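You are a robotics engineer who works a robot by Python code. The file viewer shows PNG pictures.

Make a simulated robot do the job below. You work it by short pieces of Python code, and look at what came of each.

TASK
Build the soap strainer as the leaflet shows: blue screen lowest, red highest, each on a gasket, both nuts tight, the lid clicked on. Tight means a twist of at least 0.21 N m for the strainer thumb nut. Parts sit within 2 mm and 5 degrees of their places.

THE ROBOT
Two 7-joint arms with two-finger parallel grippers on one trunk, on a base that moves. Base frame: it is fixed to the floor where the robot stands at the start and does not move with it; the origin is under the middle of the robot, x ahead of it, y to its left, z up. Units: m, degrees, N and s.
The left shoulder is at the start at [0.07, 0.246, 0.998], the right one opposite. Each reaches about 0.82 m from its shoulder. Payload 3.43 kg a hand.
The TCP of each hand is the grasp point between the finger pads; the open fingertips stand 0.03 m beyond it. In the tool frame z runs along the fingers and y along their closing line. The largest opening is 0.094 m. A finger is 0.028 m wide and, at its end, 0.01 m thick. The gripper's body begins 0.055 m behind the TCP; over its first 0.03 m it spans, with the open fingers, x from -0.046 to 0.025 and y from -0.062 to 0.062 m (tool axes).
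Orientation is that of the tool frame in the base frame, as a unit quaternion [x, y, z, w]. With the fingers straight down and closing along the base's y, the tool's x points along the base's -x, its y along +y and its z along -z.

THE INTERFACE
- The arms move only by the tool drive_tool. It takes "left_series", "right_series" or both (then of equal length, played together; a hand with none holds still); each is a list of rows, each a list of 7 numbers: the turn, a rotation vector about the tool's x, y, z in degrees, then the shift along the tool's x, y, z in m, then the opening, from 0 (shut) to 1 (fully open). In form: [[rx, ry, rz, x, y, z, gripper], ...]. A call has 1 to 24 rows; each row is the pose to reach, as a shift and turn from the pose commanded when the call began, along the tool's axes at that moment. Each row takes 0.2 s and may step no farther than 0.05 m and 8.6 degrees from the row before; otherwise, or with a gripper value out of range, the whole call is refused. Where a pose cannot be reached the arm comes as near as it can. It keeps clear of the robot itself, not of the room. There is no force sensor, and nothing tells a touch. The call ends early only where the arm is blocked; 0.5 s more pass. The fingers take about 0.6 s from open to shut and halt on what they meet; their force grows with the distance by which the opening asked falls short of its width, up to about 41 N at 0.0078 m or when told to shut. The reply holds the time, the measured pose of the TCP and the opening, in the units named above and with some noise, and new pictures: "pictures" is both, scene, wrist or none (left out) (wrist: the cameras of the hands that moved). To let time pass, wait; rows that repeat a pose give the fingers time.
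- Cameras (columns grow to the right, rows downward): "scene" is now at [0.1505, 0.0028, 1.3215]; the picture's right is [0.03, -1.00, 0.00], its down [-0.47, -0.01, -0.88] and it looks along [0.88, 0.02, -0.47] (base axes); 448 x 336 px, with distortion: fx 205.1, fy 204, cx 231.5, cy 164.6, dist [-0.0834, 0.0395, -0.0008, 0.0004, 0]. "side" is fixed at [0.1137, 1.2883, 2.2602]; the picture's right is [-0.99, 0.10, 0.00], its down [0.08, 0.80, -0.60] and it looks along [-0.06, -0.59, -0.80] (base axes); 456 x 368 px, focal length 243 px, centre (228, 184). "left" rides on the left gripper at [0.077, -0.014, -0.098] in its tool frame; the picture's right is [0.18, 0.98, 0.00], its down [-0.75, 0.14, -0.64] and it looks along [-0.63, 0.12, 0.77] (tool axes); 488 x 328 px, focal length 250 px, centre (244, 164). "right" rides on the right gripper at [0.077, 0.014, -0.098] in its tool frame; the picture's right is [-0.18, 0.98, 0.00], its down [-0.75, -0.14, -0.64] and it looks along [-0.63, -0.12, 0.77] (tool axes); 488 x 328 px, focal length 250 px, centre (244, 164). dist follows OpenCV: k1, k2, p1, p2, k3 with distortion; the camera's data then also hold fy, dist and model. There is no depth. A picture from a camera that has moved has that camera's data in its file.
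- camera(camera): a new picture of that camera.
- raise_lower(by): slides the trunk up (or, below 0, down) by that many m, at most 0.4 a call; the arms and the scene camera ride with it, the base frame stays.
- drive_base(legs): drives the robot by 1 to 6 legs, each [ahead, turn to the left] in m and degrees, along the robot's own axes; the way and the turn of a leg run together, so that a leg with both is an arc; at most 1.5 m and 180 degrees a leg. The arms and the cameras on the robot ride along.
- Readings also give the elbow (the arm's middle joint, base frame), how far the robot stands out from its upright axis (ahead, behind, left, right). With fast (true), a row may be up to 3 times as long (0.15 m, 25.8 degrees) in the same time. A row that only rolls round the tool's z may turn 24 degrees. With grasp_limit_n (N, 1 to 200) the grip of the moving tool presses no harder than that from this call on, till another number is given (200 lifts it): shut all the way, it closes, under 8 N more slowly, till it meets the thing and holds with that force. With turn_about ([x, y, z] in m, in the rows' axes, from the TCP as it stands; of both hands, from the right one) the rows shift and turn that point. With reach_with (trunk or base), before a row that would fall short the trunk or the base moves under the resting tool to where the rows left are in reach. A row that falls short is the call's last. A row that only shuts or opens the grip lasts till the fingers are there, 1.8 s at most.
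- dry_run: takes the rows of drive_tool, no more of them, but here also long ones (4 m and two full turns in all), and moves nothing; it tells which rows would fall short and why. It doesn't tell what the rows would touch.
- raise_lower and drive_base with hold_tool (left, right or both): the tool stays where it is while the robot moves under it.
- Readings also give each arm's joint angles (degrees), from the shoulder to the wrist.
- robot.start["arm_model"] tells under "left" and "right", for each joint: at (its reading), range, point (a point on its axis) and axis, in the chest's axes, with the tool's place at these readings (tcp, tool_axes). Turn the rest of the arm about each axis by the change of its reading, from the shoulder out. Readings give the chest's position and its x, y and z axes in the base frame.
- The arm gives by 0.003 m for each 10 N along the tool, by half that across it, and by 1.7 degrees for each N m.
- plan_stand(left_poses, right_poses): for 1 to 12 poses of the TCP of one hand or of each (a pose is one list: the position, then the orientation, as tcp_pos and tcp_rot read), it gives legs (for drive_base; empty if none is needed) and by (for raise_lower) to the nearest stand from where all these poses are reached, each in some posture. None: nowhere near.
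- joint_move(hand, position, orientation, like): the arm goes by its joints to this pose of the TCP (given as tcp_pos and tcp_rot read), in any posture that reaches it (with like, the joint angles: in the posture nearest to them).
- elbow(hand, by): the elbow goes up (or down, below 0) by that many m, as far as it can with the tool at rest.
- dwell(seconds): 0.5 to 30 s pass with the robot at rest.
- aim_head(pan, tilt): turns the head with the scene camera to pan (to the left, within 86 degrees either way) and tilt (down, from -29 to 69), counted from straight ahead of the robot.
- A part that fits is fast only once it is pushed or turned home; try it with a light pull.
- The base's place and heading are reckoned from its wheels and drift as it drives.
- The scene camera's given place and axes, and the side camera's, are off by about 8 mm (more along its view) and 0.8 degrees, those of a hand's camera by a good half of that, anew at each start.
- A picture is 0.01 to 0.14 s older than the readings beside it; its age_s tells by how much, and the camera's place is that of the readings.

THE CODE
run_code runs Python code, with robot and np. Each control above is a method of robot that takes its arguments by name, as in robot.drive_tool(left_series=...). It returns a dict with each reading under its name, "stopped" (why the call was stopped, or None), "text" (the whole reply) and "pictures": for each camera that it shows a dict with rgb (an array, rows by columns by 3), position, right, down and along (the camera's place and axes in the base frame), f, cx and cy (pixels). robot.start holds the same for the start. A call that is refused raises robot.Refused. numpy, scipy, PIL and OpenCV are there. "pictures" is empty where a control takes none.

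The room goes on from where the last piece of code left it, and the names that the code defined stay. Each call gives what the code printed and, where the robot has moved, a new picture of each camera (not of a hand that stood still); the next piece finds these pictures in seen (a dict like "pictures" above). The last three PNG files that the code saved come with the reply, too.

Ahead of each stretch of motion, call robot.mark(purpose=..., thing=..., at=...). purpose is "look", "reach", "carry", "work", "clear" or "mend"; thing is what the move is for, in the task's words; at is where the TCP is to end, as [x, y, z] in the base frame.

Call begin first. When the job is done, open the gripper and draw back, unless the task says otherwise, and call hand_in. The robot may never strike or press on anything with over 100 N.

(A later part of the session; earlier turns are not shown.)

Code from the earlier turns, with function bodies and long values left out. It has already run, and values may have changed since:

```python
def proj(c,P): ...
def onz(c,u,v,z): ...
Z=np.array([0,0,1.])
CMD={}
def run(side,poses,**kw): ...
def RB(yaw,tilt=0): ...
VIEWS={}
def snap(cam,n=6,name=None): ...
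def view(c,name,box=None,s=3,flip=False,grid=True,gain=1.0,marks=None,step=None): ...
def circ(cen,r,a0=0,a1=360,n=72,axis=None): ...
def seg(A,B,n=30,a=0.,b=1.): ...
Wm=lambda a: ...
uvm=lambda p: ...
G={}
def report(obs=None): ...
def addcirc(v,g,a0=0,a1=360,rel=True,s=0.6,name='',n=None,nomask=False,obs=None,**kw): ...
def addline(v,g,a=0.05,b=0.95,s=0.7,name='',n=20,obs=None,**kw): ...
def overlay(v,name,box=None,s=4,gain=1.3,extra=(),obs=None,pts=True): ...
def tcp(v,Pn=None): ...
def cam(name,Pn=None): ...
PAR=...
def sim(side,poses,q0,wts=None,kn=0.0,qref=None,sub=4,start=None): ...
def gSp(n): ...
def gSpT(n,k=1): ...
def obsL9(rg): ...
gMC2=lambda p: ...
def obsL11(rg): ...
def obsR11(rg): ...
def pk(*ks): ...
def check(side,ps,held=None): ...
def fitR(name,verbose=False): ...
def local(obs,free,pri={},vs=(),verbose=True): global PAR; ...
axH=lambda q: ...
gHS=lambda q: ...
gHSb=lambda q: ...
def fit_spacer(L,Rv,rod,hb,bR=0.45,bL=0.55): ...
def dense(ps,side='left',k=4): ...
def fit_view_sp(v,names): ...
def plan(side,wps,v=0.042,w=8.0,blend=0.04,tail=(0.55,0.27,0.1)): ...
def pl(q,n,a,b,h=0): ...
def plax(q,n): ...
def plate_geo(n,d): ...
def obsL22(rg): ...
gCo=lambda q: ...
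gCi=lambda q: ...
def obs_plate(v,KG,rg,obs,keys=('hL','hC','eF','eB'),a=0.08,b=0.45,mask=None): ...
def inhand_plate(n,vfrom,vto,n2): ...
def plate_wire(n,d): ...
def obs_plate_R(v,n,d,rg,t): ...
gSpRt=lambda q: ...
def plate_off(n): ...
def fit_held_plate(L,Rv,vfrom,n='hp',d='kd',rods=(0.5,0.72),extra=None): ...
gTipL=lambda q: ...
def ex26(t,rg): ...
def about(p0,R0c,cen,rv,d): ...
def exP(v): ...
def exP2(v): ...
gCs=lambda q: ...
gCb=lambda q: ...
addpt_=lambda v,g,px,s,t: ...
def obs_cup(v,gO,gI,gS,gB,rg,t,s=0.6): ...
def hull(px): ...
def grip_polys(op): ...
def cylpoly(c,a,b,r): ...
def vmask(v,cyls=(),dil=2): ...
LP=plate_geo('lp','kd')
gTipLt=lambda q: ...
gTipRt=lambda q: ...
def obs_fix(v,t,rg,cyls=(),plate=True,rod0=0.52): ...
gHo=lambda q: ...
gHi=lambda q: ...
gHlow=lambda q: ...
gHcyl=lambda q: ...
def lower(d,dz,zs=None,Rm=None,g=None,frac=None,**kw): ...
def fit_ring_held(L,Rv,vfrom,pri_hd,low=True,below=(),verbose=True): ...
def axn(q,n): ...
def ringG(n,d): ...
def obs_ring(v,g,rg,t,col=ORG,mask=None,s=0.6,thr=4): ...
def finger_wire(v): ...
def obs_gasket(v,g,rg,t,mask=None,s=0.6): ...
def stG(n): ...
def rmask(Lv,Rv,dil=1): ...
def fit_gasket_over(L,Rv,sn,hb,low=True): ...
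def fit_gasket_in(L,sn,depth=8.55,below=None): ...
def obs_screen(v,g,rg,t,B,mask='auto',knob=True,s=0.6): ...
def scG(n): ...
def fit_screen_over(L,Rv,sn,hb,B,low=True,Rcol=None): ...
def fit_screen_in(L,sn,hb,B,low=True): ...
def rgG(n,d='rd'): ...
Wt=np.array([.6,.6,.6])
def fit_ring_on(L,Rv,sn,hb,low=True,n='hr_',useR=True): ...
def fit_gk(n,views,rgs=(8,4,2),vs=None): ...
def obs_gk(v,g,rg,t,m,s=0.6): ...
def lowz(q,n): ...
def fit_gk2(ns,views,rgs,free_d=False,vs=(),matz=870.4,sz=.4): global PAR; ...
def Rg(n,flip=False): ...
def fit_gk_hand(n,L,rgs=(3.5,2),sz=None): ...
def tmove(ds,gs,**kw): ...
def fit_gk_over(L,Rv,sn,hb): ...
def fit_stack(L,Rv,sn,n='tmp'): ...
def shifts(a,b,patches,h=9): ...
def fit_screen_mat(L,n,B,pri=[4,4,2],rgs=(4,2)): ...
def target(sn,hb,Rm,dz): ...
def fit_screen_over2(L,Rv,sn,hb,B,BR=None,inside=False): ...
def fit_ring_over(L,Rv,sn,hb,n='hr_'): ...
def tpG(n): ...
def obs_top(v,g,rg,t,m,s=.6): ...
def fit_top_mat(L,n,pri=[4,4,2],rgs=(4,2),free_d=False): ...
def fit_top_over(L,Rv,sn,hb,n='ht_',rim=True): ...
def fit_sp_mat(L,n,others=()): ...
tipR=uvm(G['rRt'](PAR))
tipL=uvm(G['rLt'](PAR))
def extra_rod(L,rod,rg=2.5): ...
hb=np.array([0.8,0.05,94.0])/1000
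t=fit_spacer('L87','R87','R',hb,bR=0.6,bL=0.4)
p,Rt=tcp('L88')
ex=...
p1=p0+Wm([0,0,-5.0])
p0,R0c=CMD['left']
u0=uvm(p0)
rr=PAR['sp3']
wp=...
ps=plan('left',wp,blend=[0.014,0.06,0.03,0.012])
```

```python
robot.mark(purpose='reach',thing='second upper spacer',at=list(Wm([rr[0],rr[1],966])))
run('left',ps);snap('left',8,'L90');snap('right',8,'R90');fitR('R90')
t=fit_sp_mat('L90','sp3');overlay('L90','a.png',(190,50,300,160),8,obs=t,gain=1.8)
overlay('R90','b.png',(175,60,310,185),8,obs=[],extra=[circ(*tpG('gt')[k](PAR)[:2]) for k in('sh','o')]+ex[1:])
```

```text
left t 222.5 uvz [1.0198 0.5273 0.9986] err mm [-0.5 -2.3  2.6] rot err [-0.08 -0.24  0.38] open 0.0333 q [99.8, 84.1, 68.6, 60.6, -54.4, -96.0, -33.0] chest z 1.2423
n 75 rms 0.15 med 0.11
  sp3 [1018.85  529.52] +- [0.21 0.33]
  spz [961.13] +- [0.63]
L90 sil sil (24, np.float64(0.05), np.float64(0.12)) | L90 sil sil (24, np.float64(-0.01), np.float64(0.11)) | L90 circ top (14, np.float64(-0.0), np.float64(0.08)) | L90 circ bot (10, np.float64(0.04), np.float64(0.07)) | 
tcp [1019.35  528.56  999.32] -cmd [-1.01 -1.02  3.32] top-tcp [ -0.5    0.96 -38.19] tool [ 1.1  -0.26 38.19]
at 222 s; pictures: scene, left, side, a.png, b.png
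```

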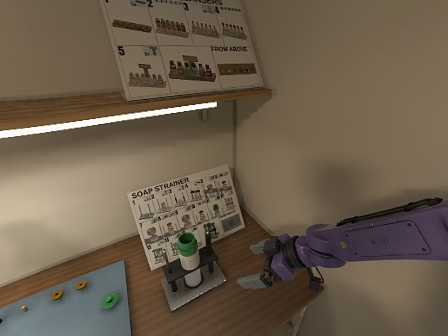

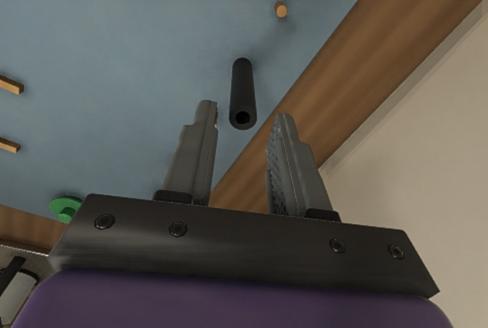

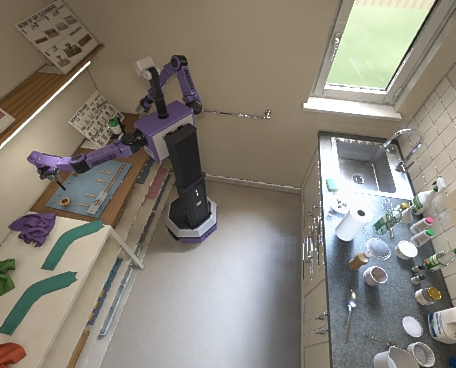

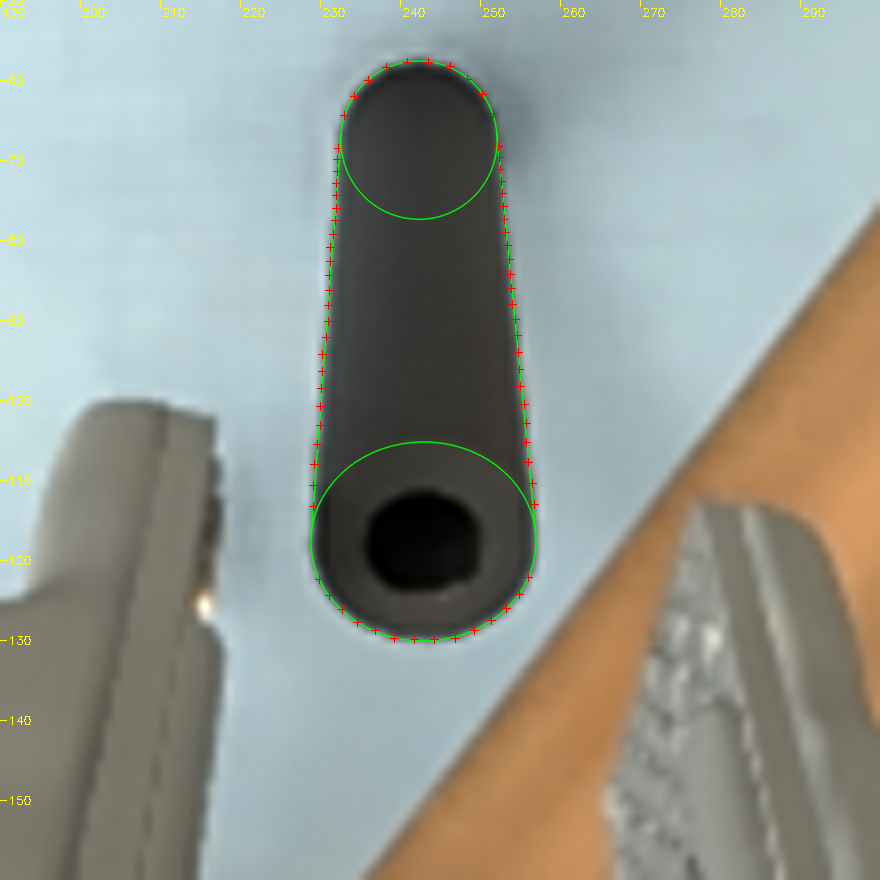

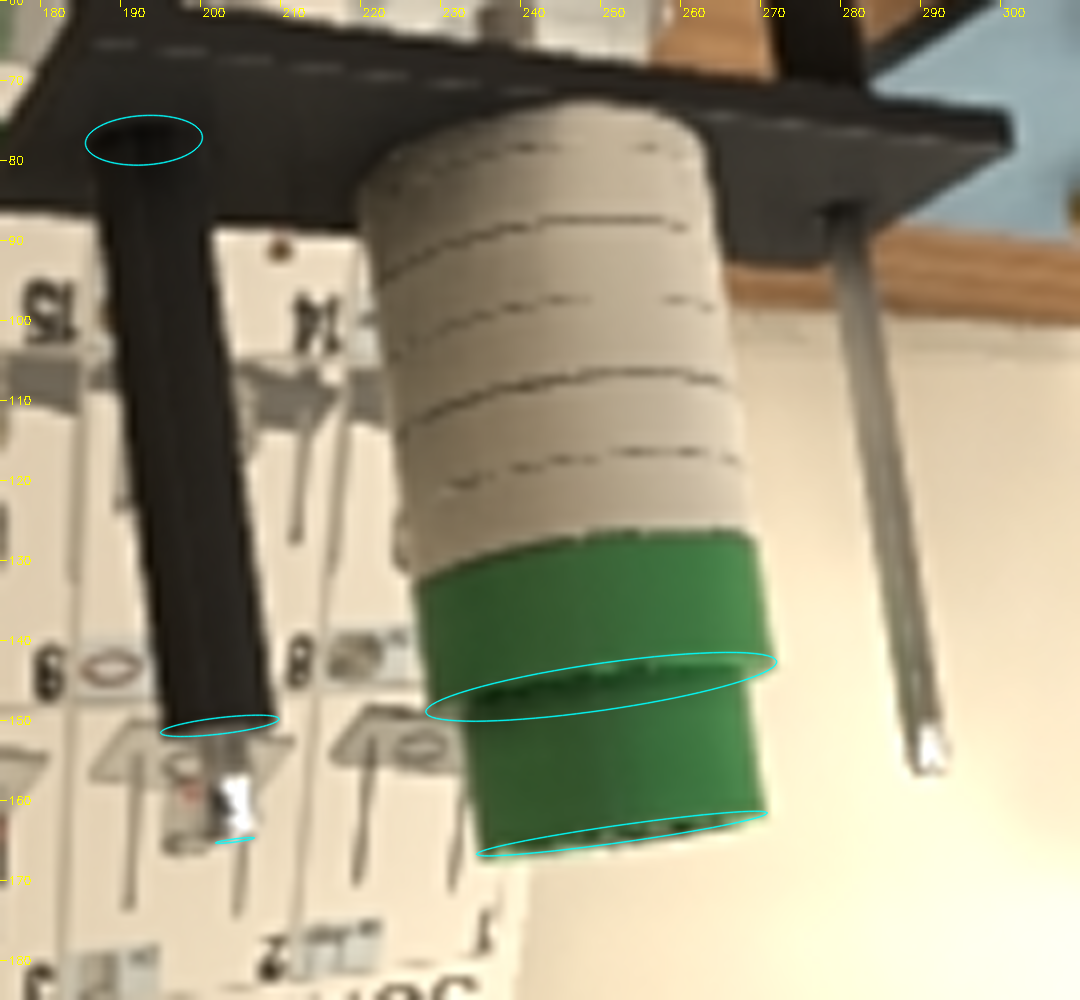

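```python
tmove([(0.5,-0.3,14),(0.5,-0.3,28),(0.5,-0.3,33),(0.5,-0.3,33)],[0.34,0.31,0.29,0.0],grasp_limit_n=20)
snap('left',8,'L91');t=fit_sp_mat('L91','sp3');overlay('L91','a.png',(190,60,300,180),8,obs=t,gain=1.8)
p,Rt=tcp('L91');hb=Rt.T@(Wm([*PAR['sp3'],PAR['spz'][0]-90.6])-p)+np.array([0.3,-0.15,-0.7])/1000;print(hb*1000)
p0,R0c=CMD['left'];tg=tipL-uvm(RB(-70)@hb)+[0.8,0.0,5.5-4.2];print(tg)
wp=[(p0+Z*0.055,R0c,0.0,0.022),(Wm([940,370,1100]),RB(-70),0.0),(Wm([865,160,1182]),RB(-70),0.0),(Wm([tg[0],tg[1]+5,1190]),RB(-70),0.0,0.03),(Wm(tg),RB(-70),0.0,0.02)]
ps=plan('left',wp,blend=[0.012,0.06,0.05,0.008]);print(len(ps));check('left',ps,9);print([uvm(x[0]).round(0) for x in ps])
```

```text
left t 224.4 uvz [1.0208 0.5271 0.9647] err mm [ 0.9 -2.8  1.7] rot err [-0.08 -0.08  0.38] open 0.0162 q [96.2, 82.3, 65.7, 58.6, -53.4, -89.2, -37.0] chest z 1.2423
n 39 rms 0.14 med 0.12
  sp3 [1020.16  530.08] +- [0.25 0.36]
  spz [960.8] +- [0.6]
L91 sil sil (9, np.float64(-0.03), np.float64(0.12)) | L91 sil sil (14, np.float64(0.02), np.float64(0.09)) | L91 circ top (3, np.float64(0.03), np.float64(0.07)) | L91 circ bot (10, np.float64(0.02), np.float64(0.1)) | 
tcp [1020.18  529.15  965.64] -cmd [ 0.27 -0.79  2.64] top-tcp [-0.02  0.93 -4.84] tool [0.87 0.3  4.84]
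[ 1.0491 -0.046  94.7398]
[ 858.0979   58.6415 1174.948 ]
20
elbow low [ 692.  536. 1239.] elbow end [ 762.  378. 1326.] q end [ 113.   45.   79.   92.  -34. -117.   47.] rods (np.float64(62.5), 19, 'L', 6)
20 rows; every row is in reach
[array([1020.,  530.,  975.]), array([1020.,  530.,  995.]), array([1019.,  528., 1016.]), array([1003.,  497., 1035.]), array([ 987.,  464., 1052.]), array([ 971.,  432., 1068.]), array([ 955.,  399., 1085.]), array([ 940.,  365., 1101.]), array([ 926.,  331., 1115.]), array([ 913.,  295., 1129.]), array([ 901.,  260., 1143.]), array([ 888.,  225., 1157.]), array([ 876.,  189., 1170.]), array([ 867.,  154., 1180.]), array([ 863.,  126., 1185.]), array([ 861.,   97., 1187.]), array([ 858.,   69., 1189.]), array([ 858.,   61., 1182.]), array([ 858.,   59., 1177.]), array([ 858.,   59., 1175.])]
at 224 s; pictures: scene, left, side, a.png
```

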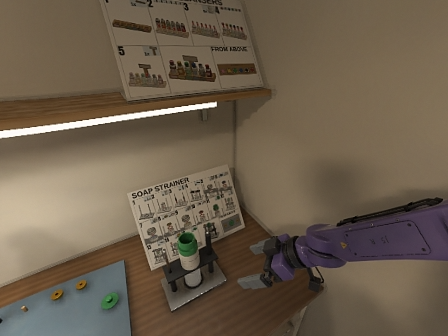

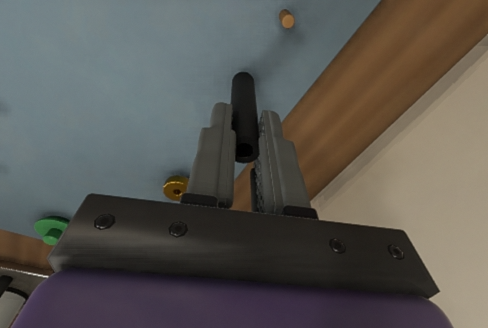

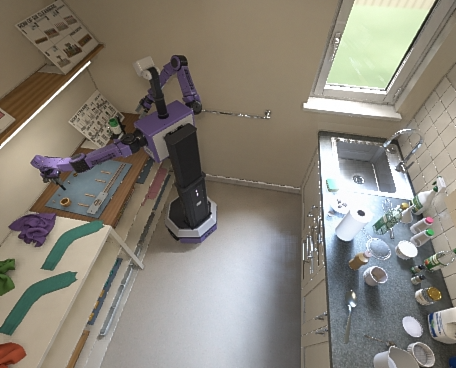

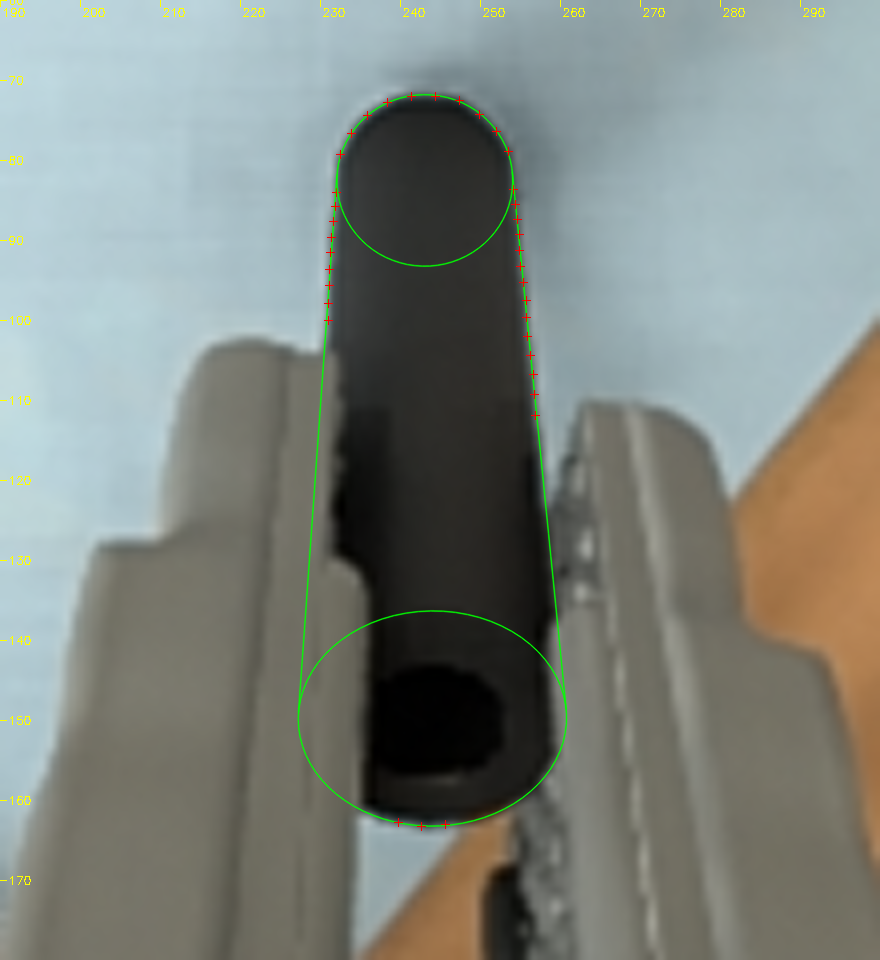

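```python
robot.mark(purpose='carry',thing='upper spacer onto the left rod',at=list(ps[-1][0]+Wm([0,0,-113])))
run('left',ps);snap('left',8,'L92');snap('right',8,'R92');fitR('R92')
p,Rt=tcp('L92');PAR['h']=uvm(p+Rt@hb);PAR['ht']=np.zeros(2)
LP['eL']=(lambda q:(pl(q,'lp',-q['kd'][0],q['kd'][1]),pl(q,'lp',q['kd'][0],q['kd'][1]))) if False else None
del LP['eL']
for it in range(2):
    EXTRA=extra_rod('L92','L',3-it);t=fit_spacer('L92','R92','L',hb,bR=0.55,bL=0.4)
overlay('L92','a.png',(160,0,310,170),6,obs=t,gain=1.6);overlay('R92','b.png',(270,135,315,200),15,obs=t,pts=False,extra=[circ(G['rLt'](PAR),.00285),seg(G['rLb'](PAR),G['rLt'](PAR))])
```

```text
left t 229.0 uvz [0.8584 0.0574 1.1769] err mm [ 0.3 -1.3  2. ] rot err [-0.08 -0.24  0.38] open 0.0162 q [113.8, 45.0, 79.1, 92.4, -33.8, -117.5, 48.0] chest z 1.2422
n 203 rms 0.65 med 0.29
  h [ 857.45   59.9  1084.53] +- [0.22 0.29 0.66]
  hr [8.57] +- [0.08]
  ht [-5.37 -2.97] +- [7.39 9.75]
  dL92 [-0.1  -0.09  0.36  0.01 -0.03  0.05] +- [0.35 0.39 0.56 0.07 0.07 0.09]
L92 sil sp (24, np.float64(0.09), np.float64(0.19)) | L92 sil sp (24, np.float64(-0.16), np.float64(0.56)) | L92 circ spb (9, np.float64(-0.04), np.float64(0.24)) | R92 sil sp (20, np.float64(-0.18), np.float64(0.09)) | R92 sil sp (20, np.float64(0.2), np.float64(0.09)) | R92 line end (8, np.float64(-0.08), np.float64(0.12)) | L92 sil rod (21, np.float64(0.06), np.float64(0.6)) | L92 sil rod (20, np.float64(-0.19), np.float64(0.26)) | L92 line eF (21, np.float64(0.1), np.float64(0.96)) | L92 line eB (9, np.float64(0.3), np.float64(0.06)) | L92 line eR (8, np.float64(0.08), np.float64(0.17)) | L92 circ gi (4, np.float64(-0.99), np.float64(0.31)) | L92 circ go (4, np.float64(-0.35), np.float64(0.09)) | 
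bottom - tip [0.55 0.29 5.62] top - rod [ 0.06  0.02 96.22]
in hand [ 1.5123 -0.053  93.549 ]
n 205 rms 0.56 med 0.29
  h [ 857.43   59.9  1084.5 ] +- [0.22 0.29 0.66]
  hr [8.58] +- [0.08]
  ht [-5.18 -3.2 ] +- [7.4  9.76]
  dL92 [-0.06 -0.09  0.29  0.01 -0.05  0.07] +- [0.36 0.39 0.54 0.07 0.08 0.1 ]
L92 sil sp (24, np.float64(0.09), np.float64(0.19)) | L92 sil sp (24, np.float64(-0.16), np.float64(0.56)) | L92 circ spb (9, np.float64(-0.04), np.float64(0.24)) | R92 sil sp (20, np.float64(-0.18), np.float64(0.09)) | R92 sil sp (20, np.float64(0.21), np.float64(0.09)) | R92 line end (8, np.float64(-0.06), np.float64(0.12)) | L92 sil rod (21, np.float64(0.07), np.float64(0.6)) | L92 sil rod (20, np.float64(-0.18), np.float64(0.26)) | L92 line eF (23, np.float64(-0.06), np.float64(0.62)) | L92 line eB (9, np.float64(0.33), np.float64(0.06)) | L92 line eR (8, np.float64(0.05), np.float64(0.16)) | L92 circ gi (4, np.float64(-1.04), np.float64(0.31)) | L92 circ go (4, np.float64(-0.4), np.float64(0.08)) | 
bottom - tip [0.54 0.29 5.59] top - rod [ 0.07 -0.   96.19]
in hand [ 1.4748 -0.0458 93.6298]
at 229 s; pictures: scene, left, side, a.png, b.png
```

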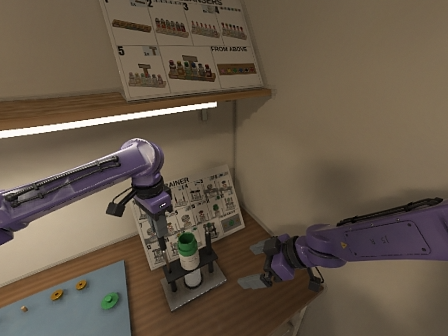

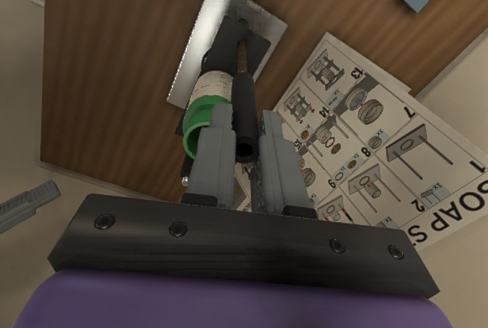

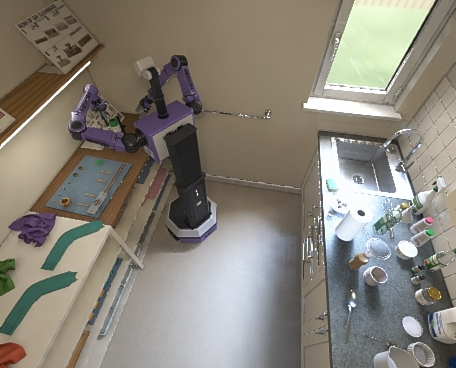

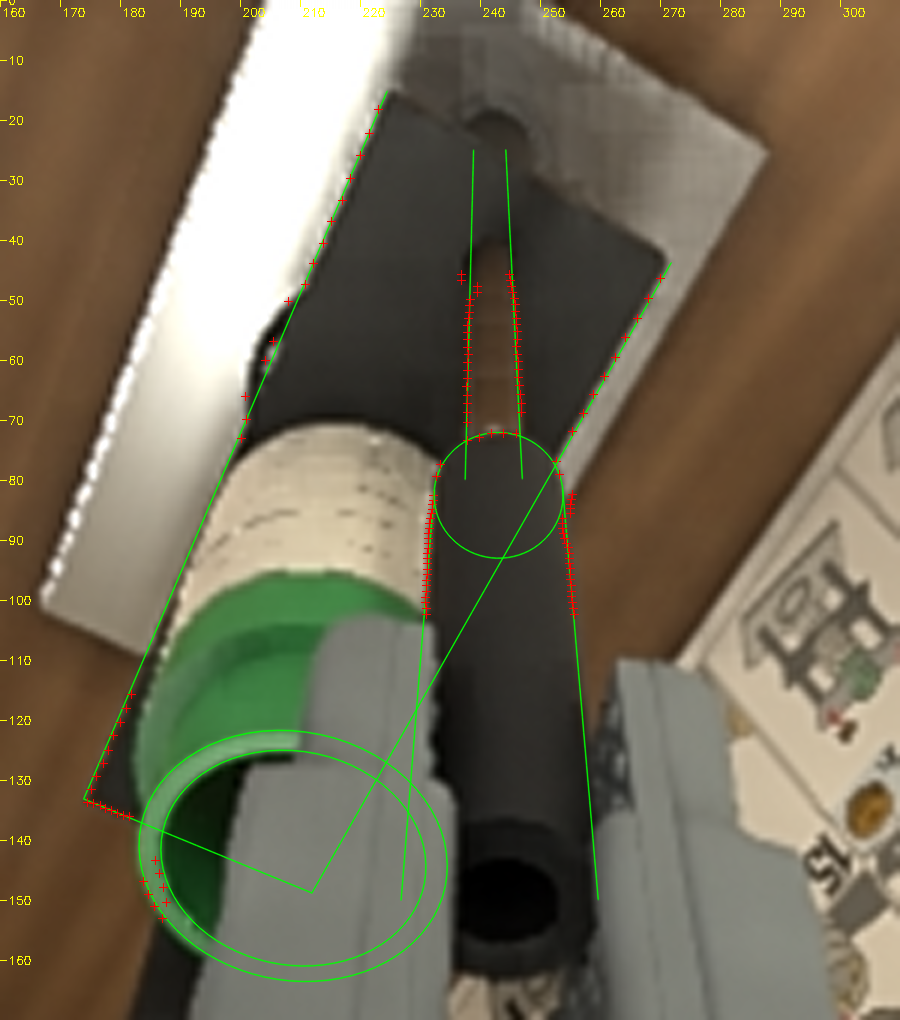

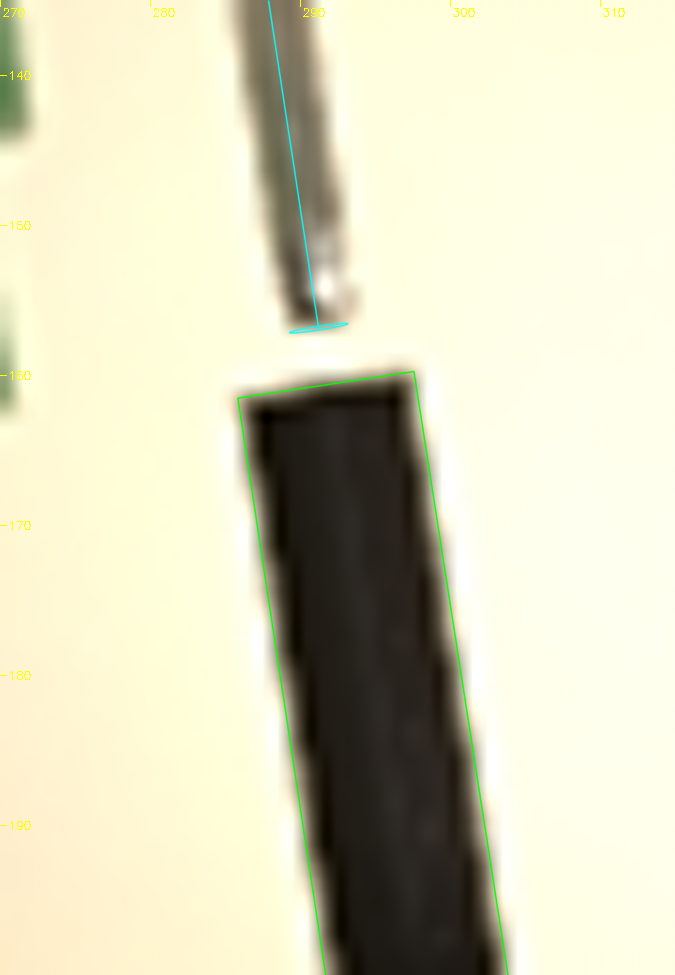

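```python
hb=np.array([1.3,-0.05,94.2])/1000
lower([-0.4,-0.2],111,[3,6,9,14,21,31,45,61,77,92,103,108.5])
snap('left',8,'L93')
p,Rt=tcp('L93');PAR['h']=uvm(p+Rt@hb);print(PAR['h'],uvm(p-CMD['left'][0]))
ex=[circ(*gHSb(PAR)[:2]),circ(Wm([tipL[0],tipL[1],971]),.0088),circ(G['rLt'](PAR),.00285),circ(Wm([tipL[0],tipL[1],1061.6]),.0088)]
overlay('L93','a.png',(190,50,300,190),7,obs=[],extra=ex,gain=1.8)
```

```text
left t 232.0 uvz [0.8577 0.056  1.067 ] err mm [ 0.1 -2.4  3.1] rot err [-0.08 -0.08  0.38] open 0.0162 q [100.1, 47.3, 79.3, 96.9, -51.1, -103.9, 43.3] chest z 1.2447
[857.7987  58.9117 973.435 ] [ 0.4353 -0.6627  3.6886]
at 232 s; pictures: scene, left, side, a.png
```

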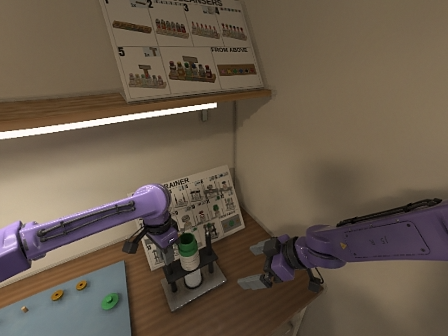

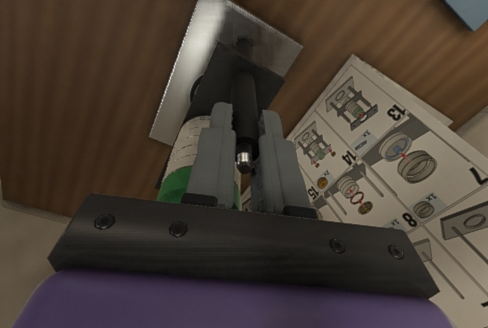

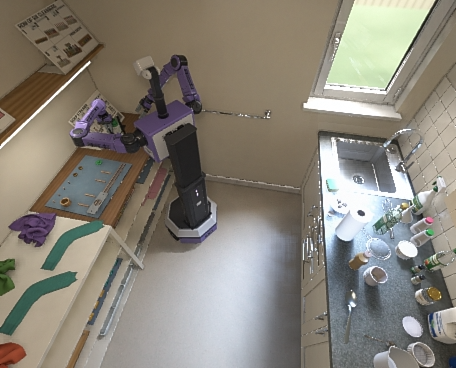

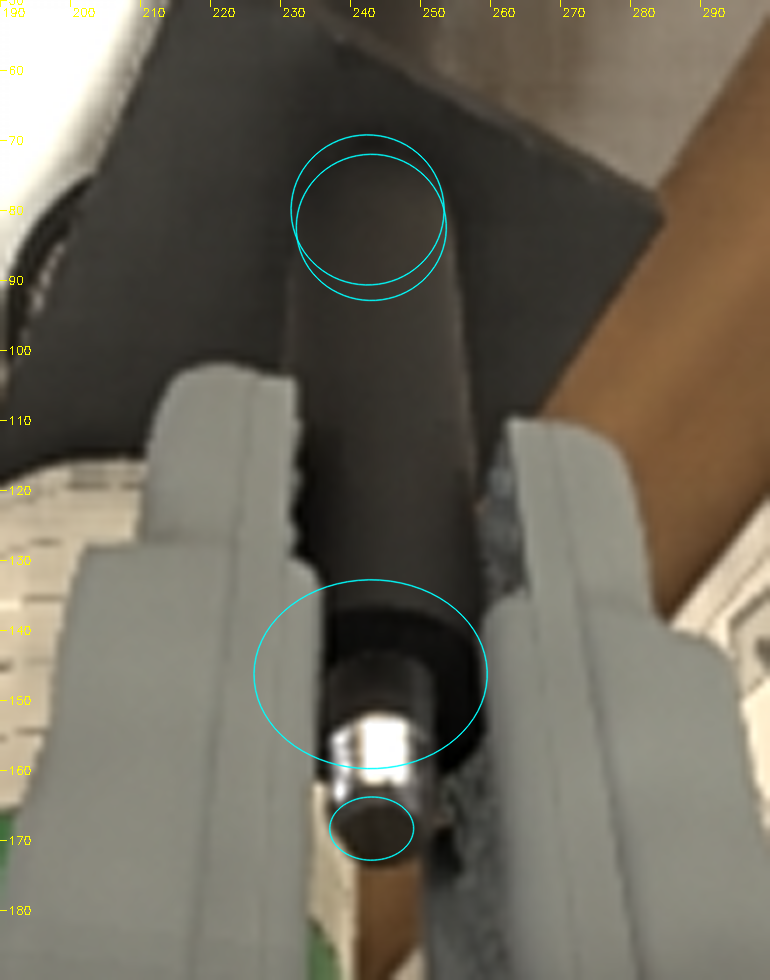

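```python
p0,R0c=CMD['left'];p1=p0+Wm([-0.3,0.2,-2.1])
run('left',[(p1,R0c,0.0),(p1,R0c,0.32)])
snap('left',8,'L94');overlay('L94','a.png',(190,50,300,190),7,obs=[],extra=ex[1:],gain=1.8)
for v in VIEWS:
    if v[0]=='L':
        c=cam(v);P=Wm([724,587,884]);px=proj(c,P)[0];d=np.linalg.norm(P-c['position'])
        if (P-c['position'])@c['along']>0 and -40<px[0]<528 and -40<px[1]<260: print(v,px.round(0),round(d,3),uvm(c['position']).round(0))
```

```text
left t 232.7 uvz [0.8583 0.056  1.0652] err mm [ 0.9 -2.7  3.4] rot err [-0.08 -0.08  0.38] open 0.0304 q [99.9, 47.3, 79.1, 96.9, -51.5, -103.5, 43.2] chest z 1.2446
L22 [152.  61.] 0.275 [ 795.  680. 1133.]
L23 [ 80. 118.] 0.165 [ 799.  670. 1005.]
L24 [ 80. 115.] 0.167 [ 800.  670. 1008.]
at 233 s; pictures: scene, left, side, a.png
```

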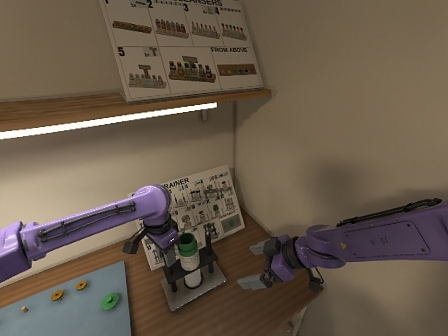

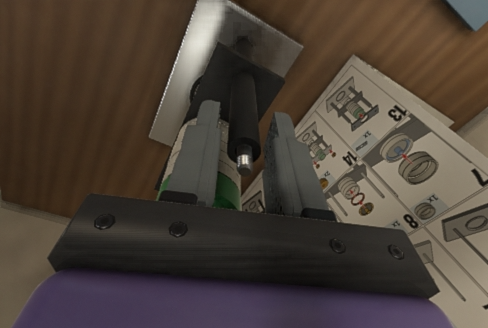

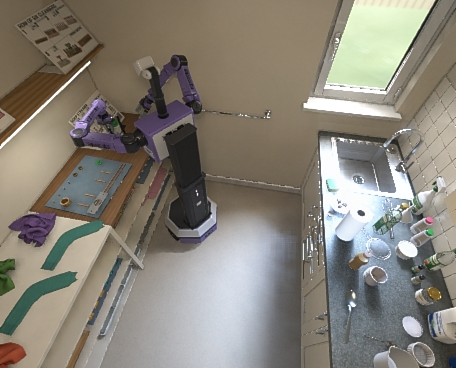

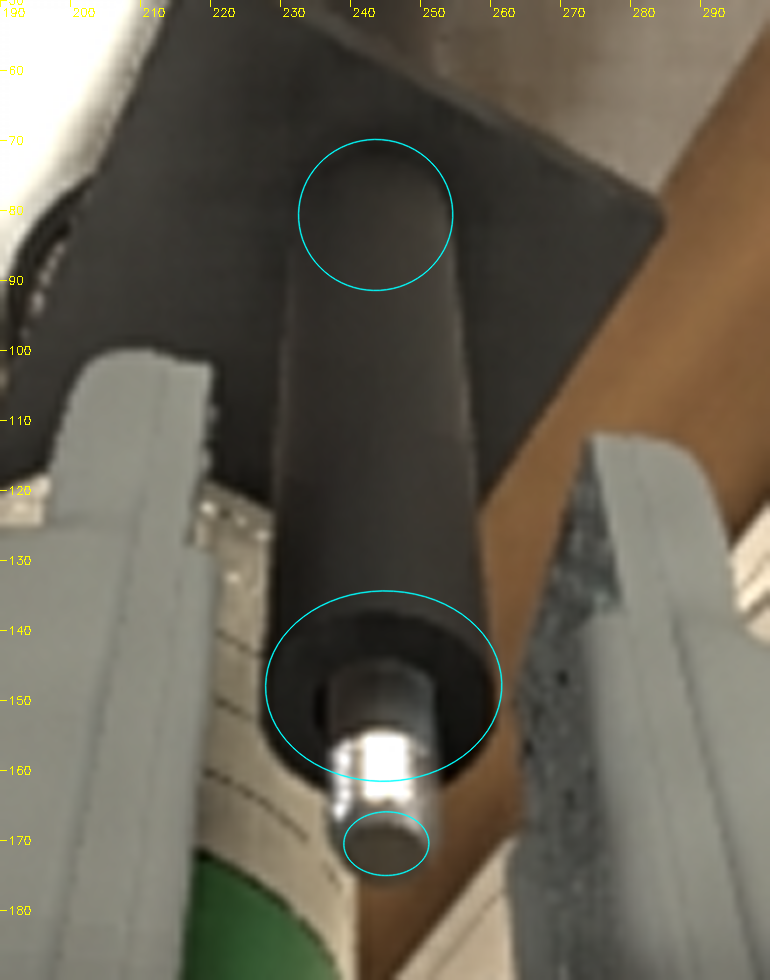

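```python
PAR['gp']=np.array([724,587,884.6,-2.3]);PAR['pd']=np.array([30.06,84.8,25.5,4.92,6.2]);PG=plate_geo('gp','pd')
ex=plate_wire('gp','pd')+[circ(*PG[k](PAR)[:2]) for k in('hL','hR','hC')]
overlay('L22','a.png',(80,0,300,160),5,obs=[],extra=ex,gain=1.1);overlay('L24','b.png',(0,0,330,230),3.5,obs=[],extra=ex,gain=1.1)
view(VIEWS['L26'],'c.png',None,2.3,gain=1.3)
```

```text
at 233 s; pictures: a.png, b.png, c.png
```

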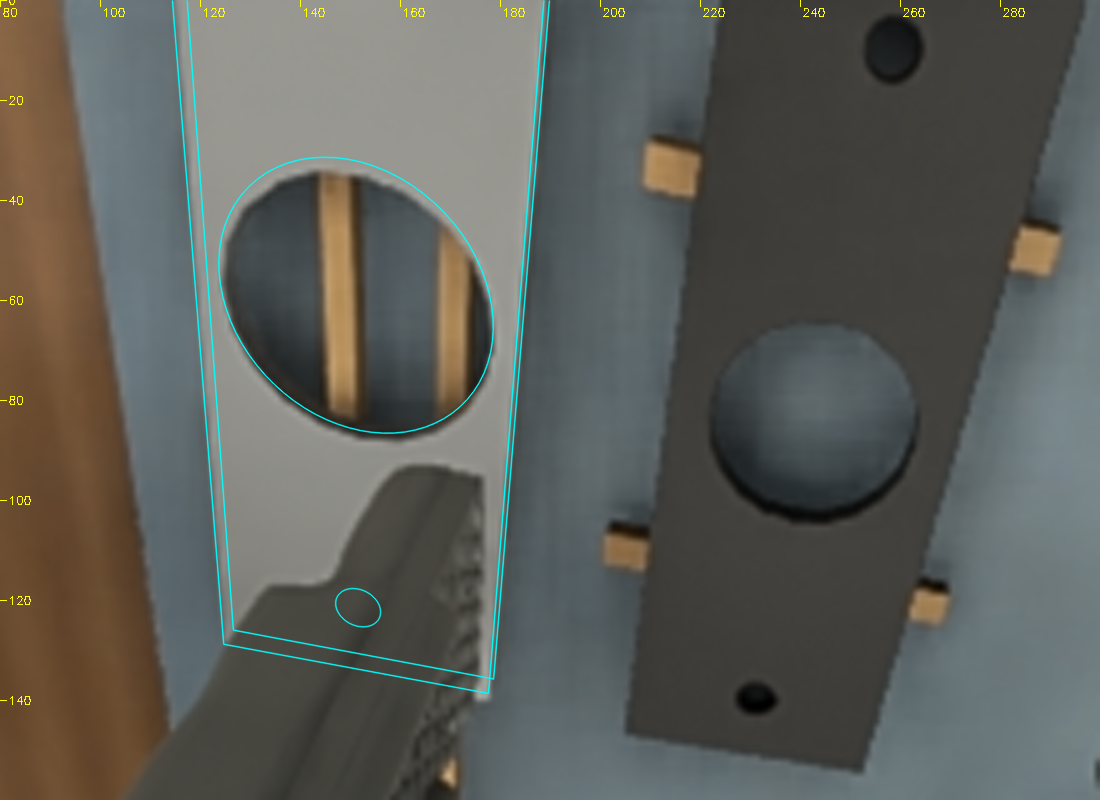

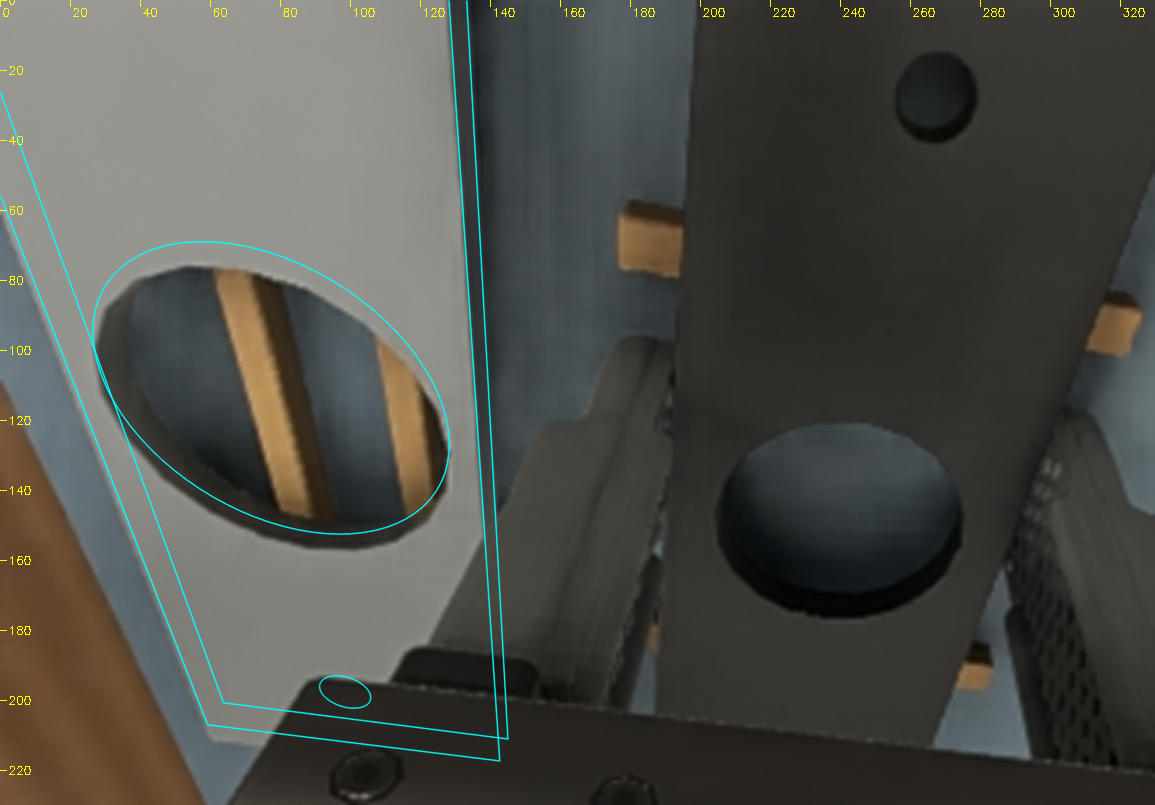

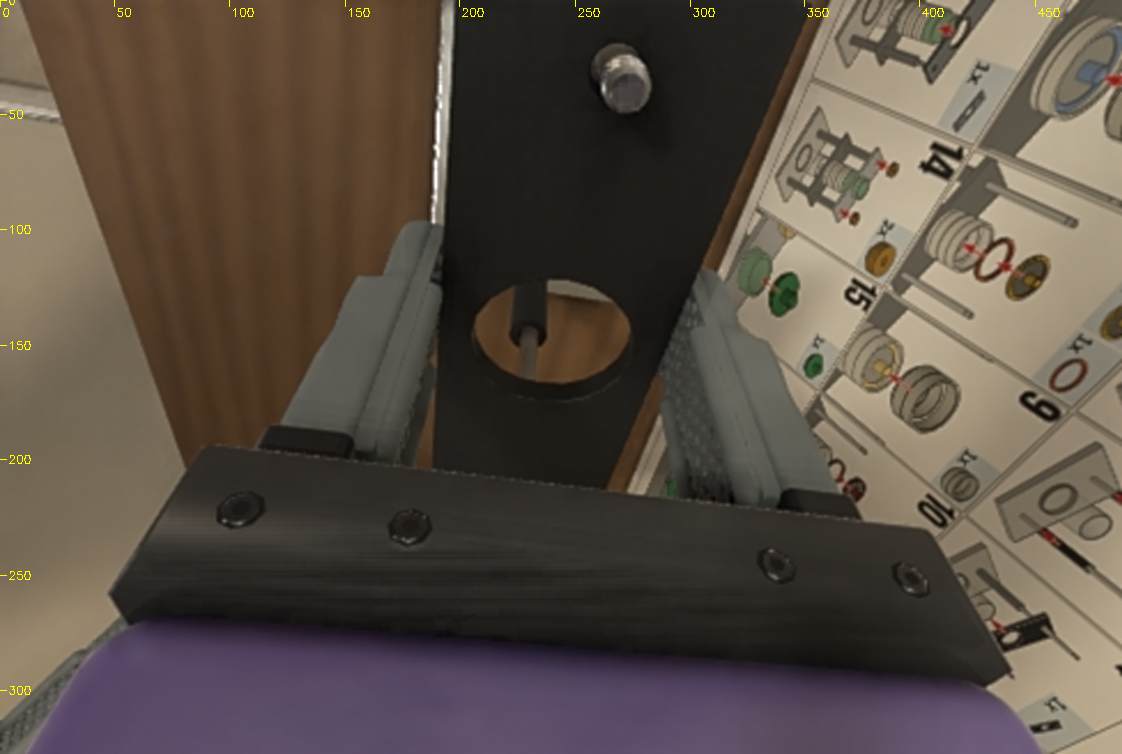

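```python
PAR['gp']=np.array([724,584.3,884.6,-2.3]);PAR['pd']=np.array([30.06,84.8,25.0,4.92,6.2])
for rg in(3.5,2):
    t=[]
    for v in('L22','L23','L24'):
        m=vmask(v);addcirc(v,PG['hC'],-180,180,rng=rg,mask=m,obs=t,name='hC',n=40,col=Wt)
        addline(v,PG['eF'],0.1,0.95,rng=rg,mask=m,obs=t,name='eF',n=30);addline(v,PG['eB'],0.1,0.95,rng=rg,mask=m,obs=t,name='eB',n=30)
    local(t,['gp','pd'],{'gp':([724,584.3,884.6,-2.3],[4,4,1,3]),'pd':([30.06,84.8,25,4.92,6.2],[.1,.1,2,.1,.1])},vs=['L22','L23','L24'],verbose=rg<3)
report(t);overlay('L22','a.png',(80,0,230,160),6,obs=t,gain=1.1)
yw=PAR['gp'][3];Rp=RB(-90+yw);gpt=uvm(pl(PAR,'gp',0,12,24.0));print(gpt)
p0,R0c=CMD['left'];u0=uvm(p0)
wp=[(Wm([u0[0],u0[1],1122]),RB(-70),0.36,0.033),(Wm([845,200,1110]),RB(-74),0.5),(Wm([800,430,1020]),RB(-84),0.75),(Wm([gpt[0]+1,gpt[1]+1.5,960]),Rp,0.82),(Wm([gpt[0]+1,gpt[1]+1.5,925]),Rp,0.82,0.025)]
ps=plan('left',wp,blend=[0.012,0.06,0.06,0.02]);print(len(ps));check('left',ps);print([uvm(x[0]).round(0) for x in ps])
```

```text
n 232 rms 0.3 med 0.15
  dL22 [-0.24  0.66 -0.03 -0.06 -0.02 -0.04] +- [0.44 0.67 0.47 0.11 0.08 0.1 ]
  dL23 [ 0.05 -0.77 -0.09  0.01 -0.01  0.01] +- [0.39 0.55 0.44 0.09 0.08 0.09]
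  gp [724.39 584.14 885.61  -2.35] +- [0.45 0.57 0.65 0.12]
  pd [30.05 84.8  25.31  4.92  6.2 ] +- [0.09 0.1  0.1  0.1  0.1 ]
  dL24 [ 0.16 -0.12  0.32 -0.02  0.01  0.02] +- [0.39 0.48 0.46 0.09 0.08 0.09]
L22 circ hC (40, np.float64(0.08), np.float64(0.16)) | L22 line eF (22, np.float64(0.03), np.float64(0.11)) | L22 line eB (17, np.float64(-0.07), np.float64(0.08)) | L23 circ hC (29, np.float64(0.01), np.float64(0.21)) | L23 line eF (17, np.float64(-0.07), np.float64(0.07)) | L23 line eB (9, np.float64(-0.06), np.float64(0.16)) | L24 circ hC (40, np.float64(-0.03), np.float64(0.21)) | L24 line eF (17, np.float64(-0.07), np.float64(0.08)) | L24 line eB (14, np.float64(-0.02), np.float64(0.15)) | [724.8828 596.1284 909.6142]
20
elbow low [ 421.  601. 1163.] elbow end [ 397.  600. 1183.] q end [103. 147.  66. 116. -78. -96. -58.] rods (np.float64(11.4), 0, 'L', 6)
20 rows; every row is in reach
[array([ 857.,   59., 1079.]), array([ 857.,   59., 1111.]), array([ 855.,   91., 1119.]), array([ 851.,  131., 1116.]), array([ 847.,  171., 1111.]), array([ 842.,  211., 1103.]), array([ 835.,  249., 1091.]), array([ 828.,  286., 1076.]), array([ 821.,  323., 1062.]), array([ 814.,  360., 1047.]), array([ 806.,  397., 1033.]), array([ 795.,  434., 1019.]), array([ 782.,  470., 1006.]), array([767., 505., 993.]), array([751., 541., 980.]), array([735., 576., 968.]), array([726., 597., 947.]), array([726., 598., 934.]), array([726., 598., 927.]), array([726., 598., 925.])]
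at 233 s; pictures: scene, side, a.png
```

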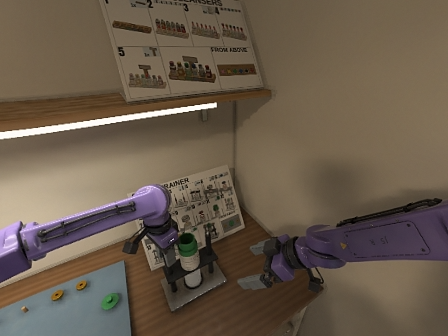

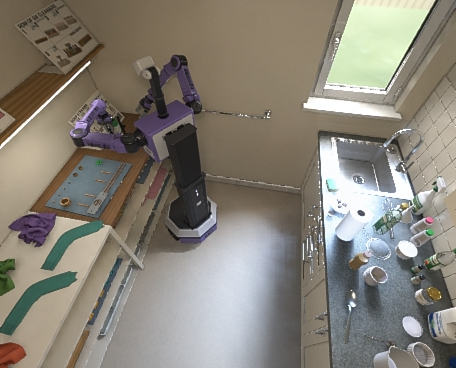

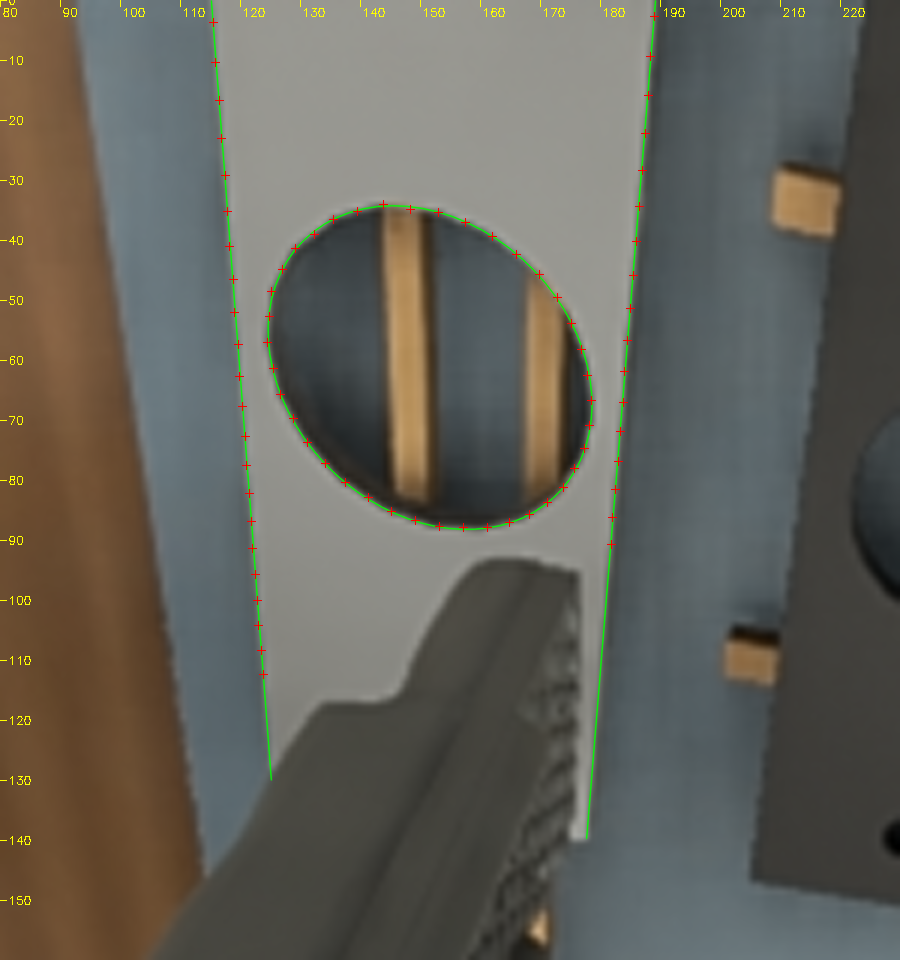

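```python
robot.mark(purpose='reach',thing='grey top plate',at=list(Wm(gpt)))
run('left',ps);snap('left',8,'L95');snap('right',8,'R95');fitR('R95')
def fit_gp(L,n='gp',pri=[4,4,1.5,2],rgs=(3.5,2)):
    g=plate_geo(n,'pd');x0=PAR[n].copy()
    for rg in rgs:
        t=[];m=vmask(L)
        addcirc(L,g['hC'],-180,180,rng=rg,mask=m,obs=t,name='hC',n=40,col=Wt);addcirc(L,g['hL'],-180,180,rng=rg,mask=m,obs=t,name='hL',n=20,col=Wt)
        addline(L,g['eF'],0.02,0.95,rng=rg,mask=m,obs=t,name='eF',n=40);addline(L,g['eB'],0.02,0.95,rng=rg,mask=m,obs=t,name='eB',n=40)
        local(t,[n],{n:(x0,pri)},verbose=rg==rgs[-1])
    report(t);p,Rt=tcp(L);ey=Rt.T@(pl(PAR,n,0,1000)-pl(PAR,n,0,0))
    print('\ntcp',uvm(p).round(2),'-cmd',uvm(p-CMD['left'][0]).round(2),'centre in tool',(Rt.T@(pl(PAR,n,0,0)-p)*1000).round(2),'long axis in tool (deg y,z)',np.degrees(ey[1:]).round(2));return t
t=fit_gp('L95');overlay('L95','a.png',(150,0,350,210),5,obs=t,gain=1.1)
overlay('R95','b.png',(175,60,310,185),8,obs=[],extra=[circ(Wm([*tp[:2],1061.6]),.0088) for tp in(tipL,tipR)])
```

```text
left t 237.3 uvz [0.7256 0.5949 0.9256] err mm [-0.3 -2.7  0.6] rot err [-0.32  0.06  0.18] open 0.0762 q [93.3, 143.9, 67.9, 117.2, -76.3, -87.3, -59.3] chest z 1.2423
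n 140 rms 0.29 med 0.19
  gp [725.23 584.33 886.14  -2.37] +- [0.05 0.1  0.18 0.06]
L95 circ hC (40, np.float64(0.08), np.float64(0.21)) | L95 circ hL (20, np.float64(-0.07), np.float64(0.18)) | L95 line eF (37, np.float64(-0.04), np.float64(0.18)) | L95 line eB (39, np.float64(0.08), np.float64(0.12)) | 
tcp [725.98 596.82 927.34] -cmd [ 0.1  -0.81  2.34] centre in tool [-12.37  -0.32  41.25] long axis in tool (deg y,z) [ 0.23 -0.2 ]
at 237 s; pictures: scene, left, side, a.png, b.png
```

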